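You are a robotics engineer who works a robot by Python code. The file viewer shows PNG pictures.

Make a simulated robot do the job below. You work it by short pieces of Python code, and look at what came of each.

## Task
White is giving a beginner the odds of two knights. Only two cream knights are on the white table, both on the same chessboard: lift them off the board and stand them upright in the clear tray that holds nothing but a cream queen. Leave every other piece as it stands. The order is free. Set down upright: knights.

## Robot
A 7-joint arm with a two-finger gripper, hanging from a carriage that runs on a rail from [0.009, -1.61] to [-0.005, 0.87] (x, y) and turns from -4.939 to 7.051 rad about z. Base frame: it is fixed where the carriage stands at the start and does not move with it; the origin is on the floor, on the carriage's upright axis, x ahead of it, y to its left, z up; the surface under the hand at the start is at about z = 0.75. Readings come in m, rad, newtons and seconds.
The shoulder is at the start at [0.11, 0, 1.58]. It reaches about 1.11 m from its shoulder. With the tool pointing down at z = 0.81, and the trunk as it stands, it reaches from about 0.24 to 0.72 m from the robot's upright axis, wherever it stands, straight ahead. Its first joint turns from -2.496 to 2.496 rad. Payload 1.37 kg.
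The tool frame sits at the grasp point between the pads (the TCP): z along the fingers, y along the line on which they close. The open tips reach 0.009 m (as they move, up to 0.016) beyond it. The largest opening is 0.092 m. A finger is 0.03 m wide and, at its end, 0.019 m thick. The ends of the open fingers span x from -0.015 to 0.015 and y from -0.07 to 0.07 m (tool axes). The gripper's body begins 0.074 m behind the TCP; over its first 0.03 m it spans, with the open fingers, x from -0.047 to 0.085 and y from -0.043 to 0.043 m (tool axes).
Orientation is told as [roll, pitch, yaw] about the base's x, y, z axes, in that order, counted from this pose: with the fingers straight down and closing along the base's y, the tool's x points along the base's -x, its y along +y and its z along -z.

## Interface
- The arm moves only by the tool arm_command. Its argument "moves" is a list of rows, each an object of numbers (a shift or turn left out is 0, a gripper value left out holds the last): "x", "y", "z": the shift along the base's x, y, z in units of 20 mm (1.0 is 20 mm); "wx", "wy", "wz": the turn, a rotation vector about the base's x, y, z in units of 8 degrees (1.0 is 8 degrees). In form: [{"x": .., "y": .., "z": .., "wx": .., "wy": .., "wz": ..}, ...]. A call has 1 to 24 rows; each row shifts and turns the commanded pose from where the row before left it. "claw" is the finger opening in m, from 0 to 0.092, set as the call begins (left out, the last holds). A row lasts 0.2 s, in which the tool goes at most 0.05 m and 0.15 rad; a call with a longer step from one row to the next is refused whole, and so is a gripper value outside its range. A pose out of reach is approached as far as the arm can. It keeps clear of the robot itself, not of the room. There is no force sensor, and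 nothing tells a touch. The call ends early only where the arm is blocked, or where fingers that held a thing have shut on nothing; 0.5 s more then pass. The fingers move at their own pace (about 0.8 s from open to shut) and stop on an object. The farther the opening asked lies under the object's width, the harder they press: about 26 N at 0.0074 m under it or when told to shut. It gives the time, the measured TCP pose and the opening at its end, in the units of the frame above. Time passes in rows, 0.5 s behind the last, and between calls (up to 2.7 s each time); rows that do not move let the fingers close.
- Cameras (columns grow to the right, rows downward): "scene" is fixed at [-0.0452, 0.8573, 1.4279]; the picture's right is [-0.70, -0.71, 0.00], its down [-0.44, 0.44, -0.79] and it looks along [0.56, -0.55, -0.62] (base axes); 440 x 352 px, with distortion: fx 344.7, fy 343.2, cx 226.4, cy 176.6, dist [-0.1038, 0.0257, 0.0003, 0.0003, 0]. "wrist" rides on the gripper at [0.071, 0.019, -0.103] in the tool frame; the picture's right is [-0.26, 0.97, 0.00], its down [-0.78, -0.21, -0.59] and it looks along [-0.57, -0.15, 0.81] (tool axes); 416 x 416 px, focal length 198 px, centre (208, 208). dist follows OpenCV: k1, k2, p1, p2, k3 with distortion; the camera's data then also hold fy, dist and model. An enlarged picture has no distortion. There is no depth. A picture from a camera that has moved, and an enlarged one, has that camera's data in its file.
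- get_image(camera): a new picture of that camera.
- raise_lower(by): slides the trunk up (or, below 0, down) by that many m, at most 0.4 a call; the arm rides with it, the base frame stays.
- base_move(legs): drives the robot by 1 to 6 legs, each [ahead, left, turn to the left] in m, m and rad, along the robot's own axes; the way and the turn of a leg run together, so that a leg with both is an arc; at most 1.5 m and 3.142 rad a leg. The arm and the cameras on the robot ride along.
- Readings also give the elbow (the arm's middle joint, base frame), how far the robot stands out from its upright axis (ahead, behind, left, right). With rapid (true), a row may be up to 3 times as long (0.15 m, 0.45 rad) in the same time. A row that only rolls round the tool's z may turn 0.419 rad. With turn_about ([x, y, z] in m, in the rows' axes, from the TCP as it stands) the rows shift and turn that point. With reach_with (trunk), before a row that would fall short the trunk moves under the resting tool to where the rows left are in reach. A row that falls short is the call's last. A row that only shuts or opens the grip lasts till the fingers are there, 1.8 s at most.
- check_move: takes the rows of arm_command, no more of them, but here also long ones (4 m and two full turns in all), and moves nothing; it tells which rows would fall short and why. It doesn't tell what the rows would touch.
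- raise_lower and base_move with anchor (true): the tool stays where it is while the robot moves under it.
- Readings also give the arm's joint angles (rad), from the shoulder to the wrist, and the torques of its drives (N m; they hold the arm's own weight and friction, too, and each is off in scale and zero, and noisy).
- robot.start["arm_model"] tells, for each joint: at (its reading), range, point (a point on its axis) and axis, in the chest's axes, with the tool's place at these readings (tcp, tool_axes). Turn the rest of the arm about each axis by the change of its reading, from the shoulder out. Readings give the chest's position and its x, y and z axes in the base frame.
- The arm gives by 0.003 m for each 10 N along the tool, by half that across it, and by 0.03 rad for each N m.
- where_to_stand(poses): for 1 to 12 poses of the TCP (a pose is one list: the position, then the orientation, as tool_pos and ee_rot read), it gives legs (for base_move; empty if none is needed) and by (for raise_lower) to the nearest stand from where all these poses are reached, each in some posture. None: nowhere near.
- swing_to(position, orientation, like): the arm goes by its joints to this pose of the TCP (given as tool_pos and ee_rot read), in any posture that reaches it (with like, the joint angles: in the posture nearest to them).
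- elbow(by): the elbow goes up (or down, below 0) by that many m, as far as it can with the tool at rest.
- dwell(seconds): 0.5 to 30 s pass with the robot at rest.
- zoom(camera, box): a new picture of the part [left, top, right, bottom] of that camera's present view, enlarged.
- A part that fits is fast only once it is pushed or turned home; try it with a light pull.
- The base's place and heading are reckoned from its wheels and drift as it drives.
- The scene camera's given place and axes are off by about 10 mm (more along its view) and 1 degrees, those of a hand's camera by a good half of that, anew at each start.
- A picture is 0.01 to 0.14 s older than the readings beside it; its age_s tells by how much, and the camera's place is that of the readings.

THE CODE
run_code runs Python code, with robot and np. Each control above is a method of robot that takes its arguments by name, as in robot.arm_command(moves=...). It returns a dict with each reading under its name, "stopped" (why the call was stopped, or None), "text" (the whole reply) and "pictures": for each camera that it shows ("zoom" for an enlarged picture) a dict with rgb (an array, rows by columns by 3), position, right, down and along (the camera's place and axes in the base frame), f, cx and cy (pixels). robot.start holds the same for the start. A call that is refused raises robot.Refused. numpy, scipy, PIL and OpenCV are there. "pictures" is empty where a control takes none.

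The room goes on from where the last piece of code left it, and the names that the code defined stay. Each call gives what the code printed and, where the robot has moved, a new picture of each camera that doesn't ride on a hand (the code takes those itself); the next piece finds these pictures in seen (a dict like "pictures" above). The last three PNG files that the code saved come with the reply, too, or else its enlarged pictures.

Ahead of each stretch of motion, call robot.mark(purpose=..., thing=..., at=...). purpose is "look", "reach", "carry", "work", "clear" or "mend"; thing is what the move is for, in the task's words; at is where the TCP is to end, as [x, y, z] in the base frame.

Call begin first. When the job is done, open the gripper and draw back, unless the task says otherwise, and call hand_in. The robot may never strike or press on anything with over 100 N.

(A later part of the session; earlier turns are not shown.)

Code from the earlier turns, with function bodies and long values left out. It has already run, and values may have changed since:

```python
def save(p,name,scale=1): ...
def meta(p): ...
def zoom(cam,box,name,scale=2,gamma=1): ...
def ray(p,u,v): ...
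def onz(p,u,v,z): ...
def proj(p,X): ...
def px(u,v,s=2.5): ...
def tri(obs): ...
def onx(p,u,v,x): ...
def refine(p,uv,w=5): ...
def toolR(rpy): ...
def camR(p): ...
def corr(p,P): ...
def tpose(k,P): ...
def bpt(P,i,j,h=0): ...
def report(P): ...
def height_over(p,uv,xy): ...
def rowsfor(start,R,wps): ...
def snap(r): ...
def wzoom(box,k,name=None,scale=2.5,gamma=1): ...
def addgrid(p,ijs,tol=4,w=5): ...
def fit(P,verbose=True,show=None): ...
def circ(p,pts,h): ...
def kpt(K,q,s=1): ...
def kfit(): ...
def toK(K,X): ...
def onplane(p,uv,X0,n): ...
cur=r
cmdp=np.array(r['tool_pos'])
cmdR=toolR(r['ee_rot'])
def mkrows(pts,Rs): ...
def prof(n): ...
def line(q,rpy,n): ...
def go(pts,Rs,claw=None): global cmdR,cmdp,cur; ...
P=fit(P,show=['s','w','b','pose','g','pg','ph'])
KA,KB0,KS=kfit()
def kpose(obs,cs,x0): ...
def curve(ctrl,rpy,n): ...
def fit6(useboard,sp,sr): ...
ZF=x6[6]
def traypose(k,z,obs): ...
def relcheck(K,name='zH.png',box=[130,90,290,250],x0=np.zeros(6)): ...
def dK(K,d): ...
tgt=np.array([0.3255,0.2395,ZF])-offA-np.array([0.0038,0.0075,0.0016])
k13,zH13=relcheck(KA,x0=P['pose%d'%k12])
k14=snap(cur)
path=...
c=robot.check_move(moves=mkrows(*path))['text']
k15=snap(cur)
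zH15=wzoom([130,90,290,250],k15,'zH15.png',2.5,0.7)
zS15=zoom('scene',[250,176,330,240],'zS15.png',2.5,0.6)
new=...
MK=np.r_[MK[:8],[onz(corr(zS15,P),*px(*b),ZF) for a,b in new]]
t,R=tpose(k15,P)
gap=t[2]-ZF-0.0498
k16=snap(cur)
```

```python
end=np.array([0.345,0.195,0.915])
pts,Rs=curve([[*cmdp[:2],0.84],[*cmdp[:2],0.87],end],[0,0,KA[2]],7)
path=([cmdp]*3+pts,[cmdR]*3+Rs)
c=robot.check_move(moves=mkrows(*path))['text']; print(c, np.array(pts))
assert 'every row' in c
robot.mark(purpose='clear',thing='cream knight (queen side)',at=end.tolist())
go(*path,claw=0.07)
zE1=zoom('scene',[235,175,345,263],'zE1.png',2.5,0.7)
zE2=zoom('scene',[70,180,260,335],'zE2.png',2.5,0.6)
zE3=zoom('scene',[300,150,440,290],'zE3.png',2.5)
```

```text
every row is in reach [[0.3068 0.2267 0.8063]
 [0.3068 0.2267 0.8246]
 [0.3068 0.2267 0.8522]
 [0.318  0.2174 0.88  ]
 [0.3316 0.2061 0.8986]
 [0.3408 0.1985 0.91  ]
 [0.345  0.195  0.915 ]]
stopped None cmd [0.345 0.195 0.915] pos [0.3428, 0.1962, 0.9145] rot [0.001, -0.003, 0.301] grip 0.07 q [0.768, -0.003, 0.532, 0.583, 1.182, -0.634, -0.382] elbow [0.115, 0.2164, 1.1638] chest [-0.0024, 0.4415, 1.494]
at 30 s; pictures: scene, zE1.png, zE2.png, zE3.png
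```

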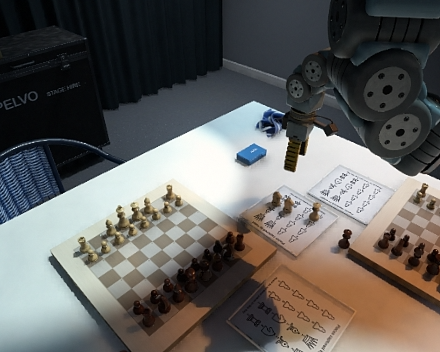

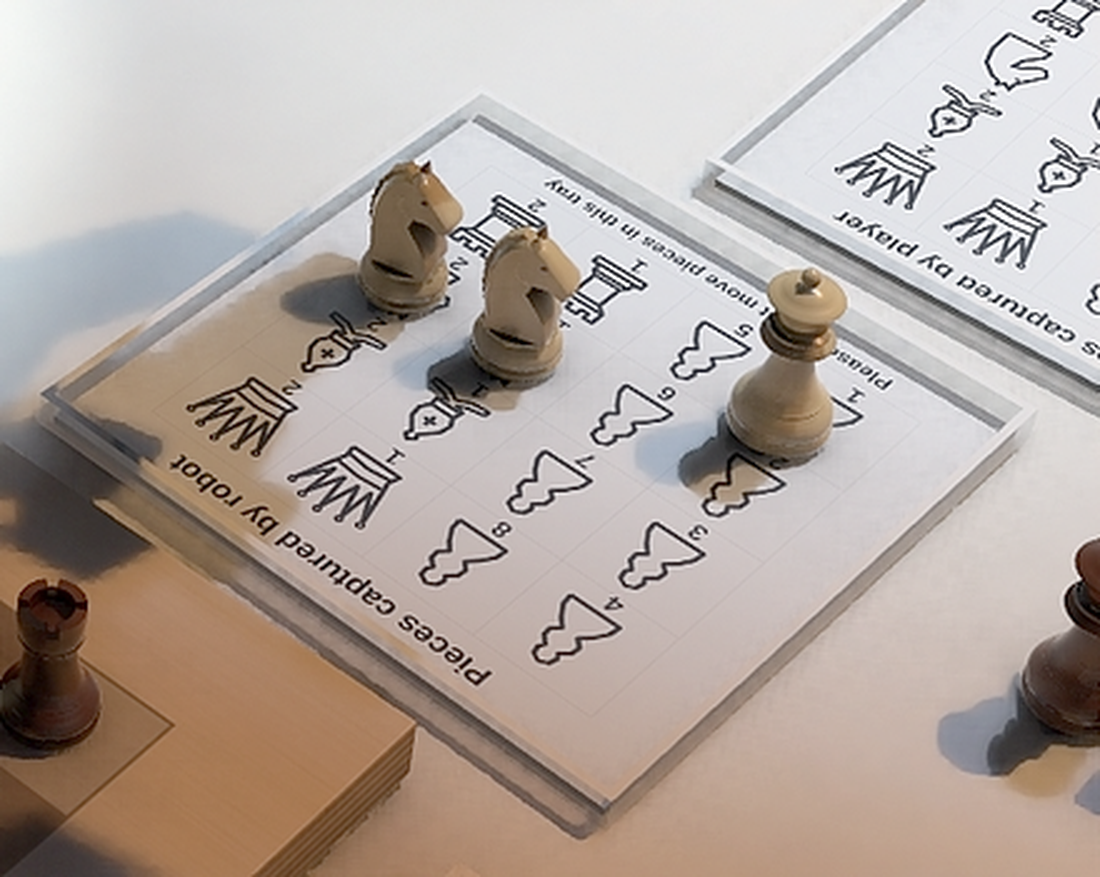

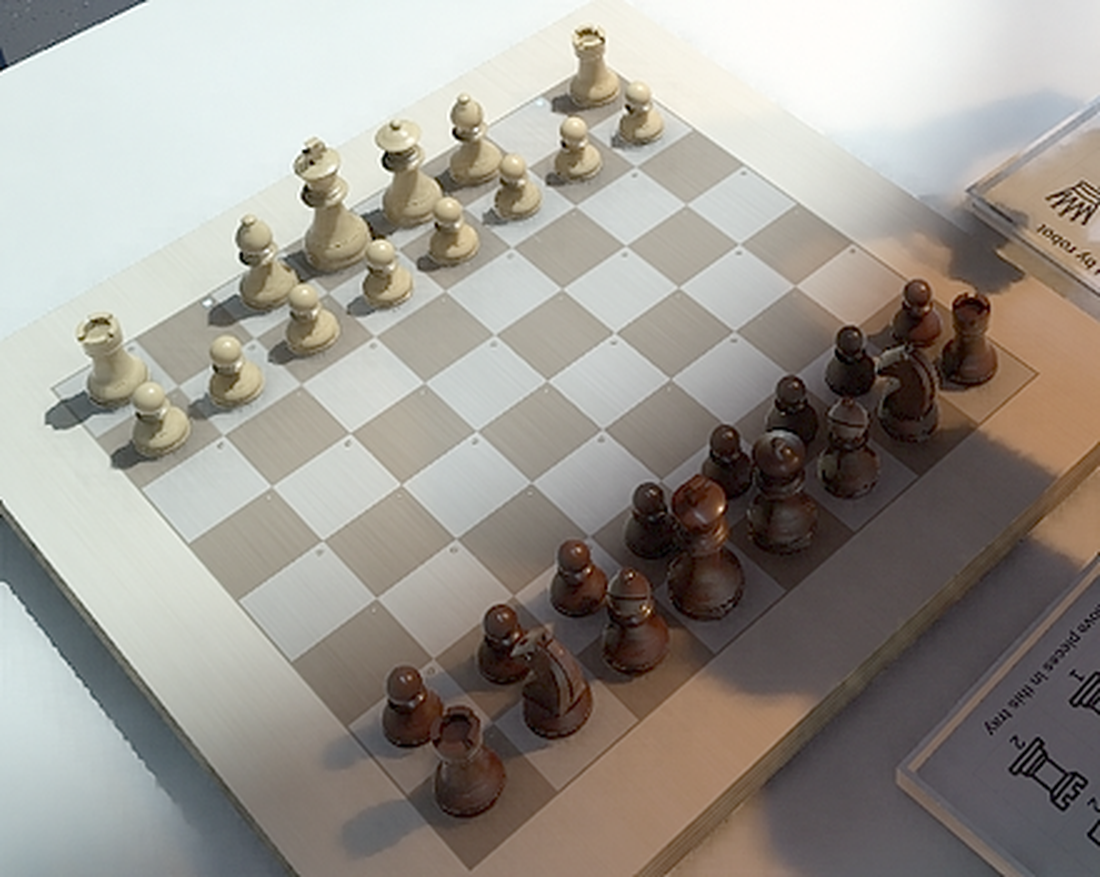

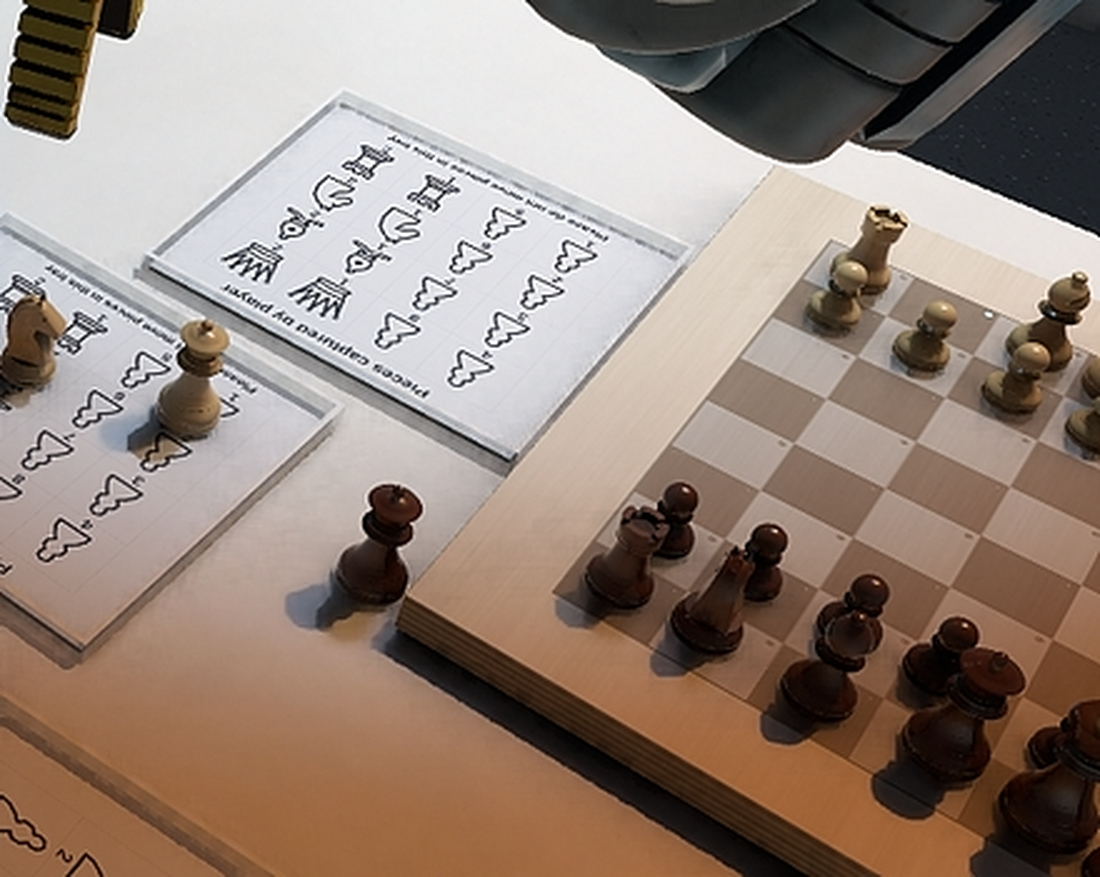

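Request:
hand_in()

```text
Handed in.
```

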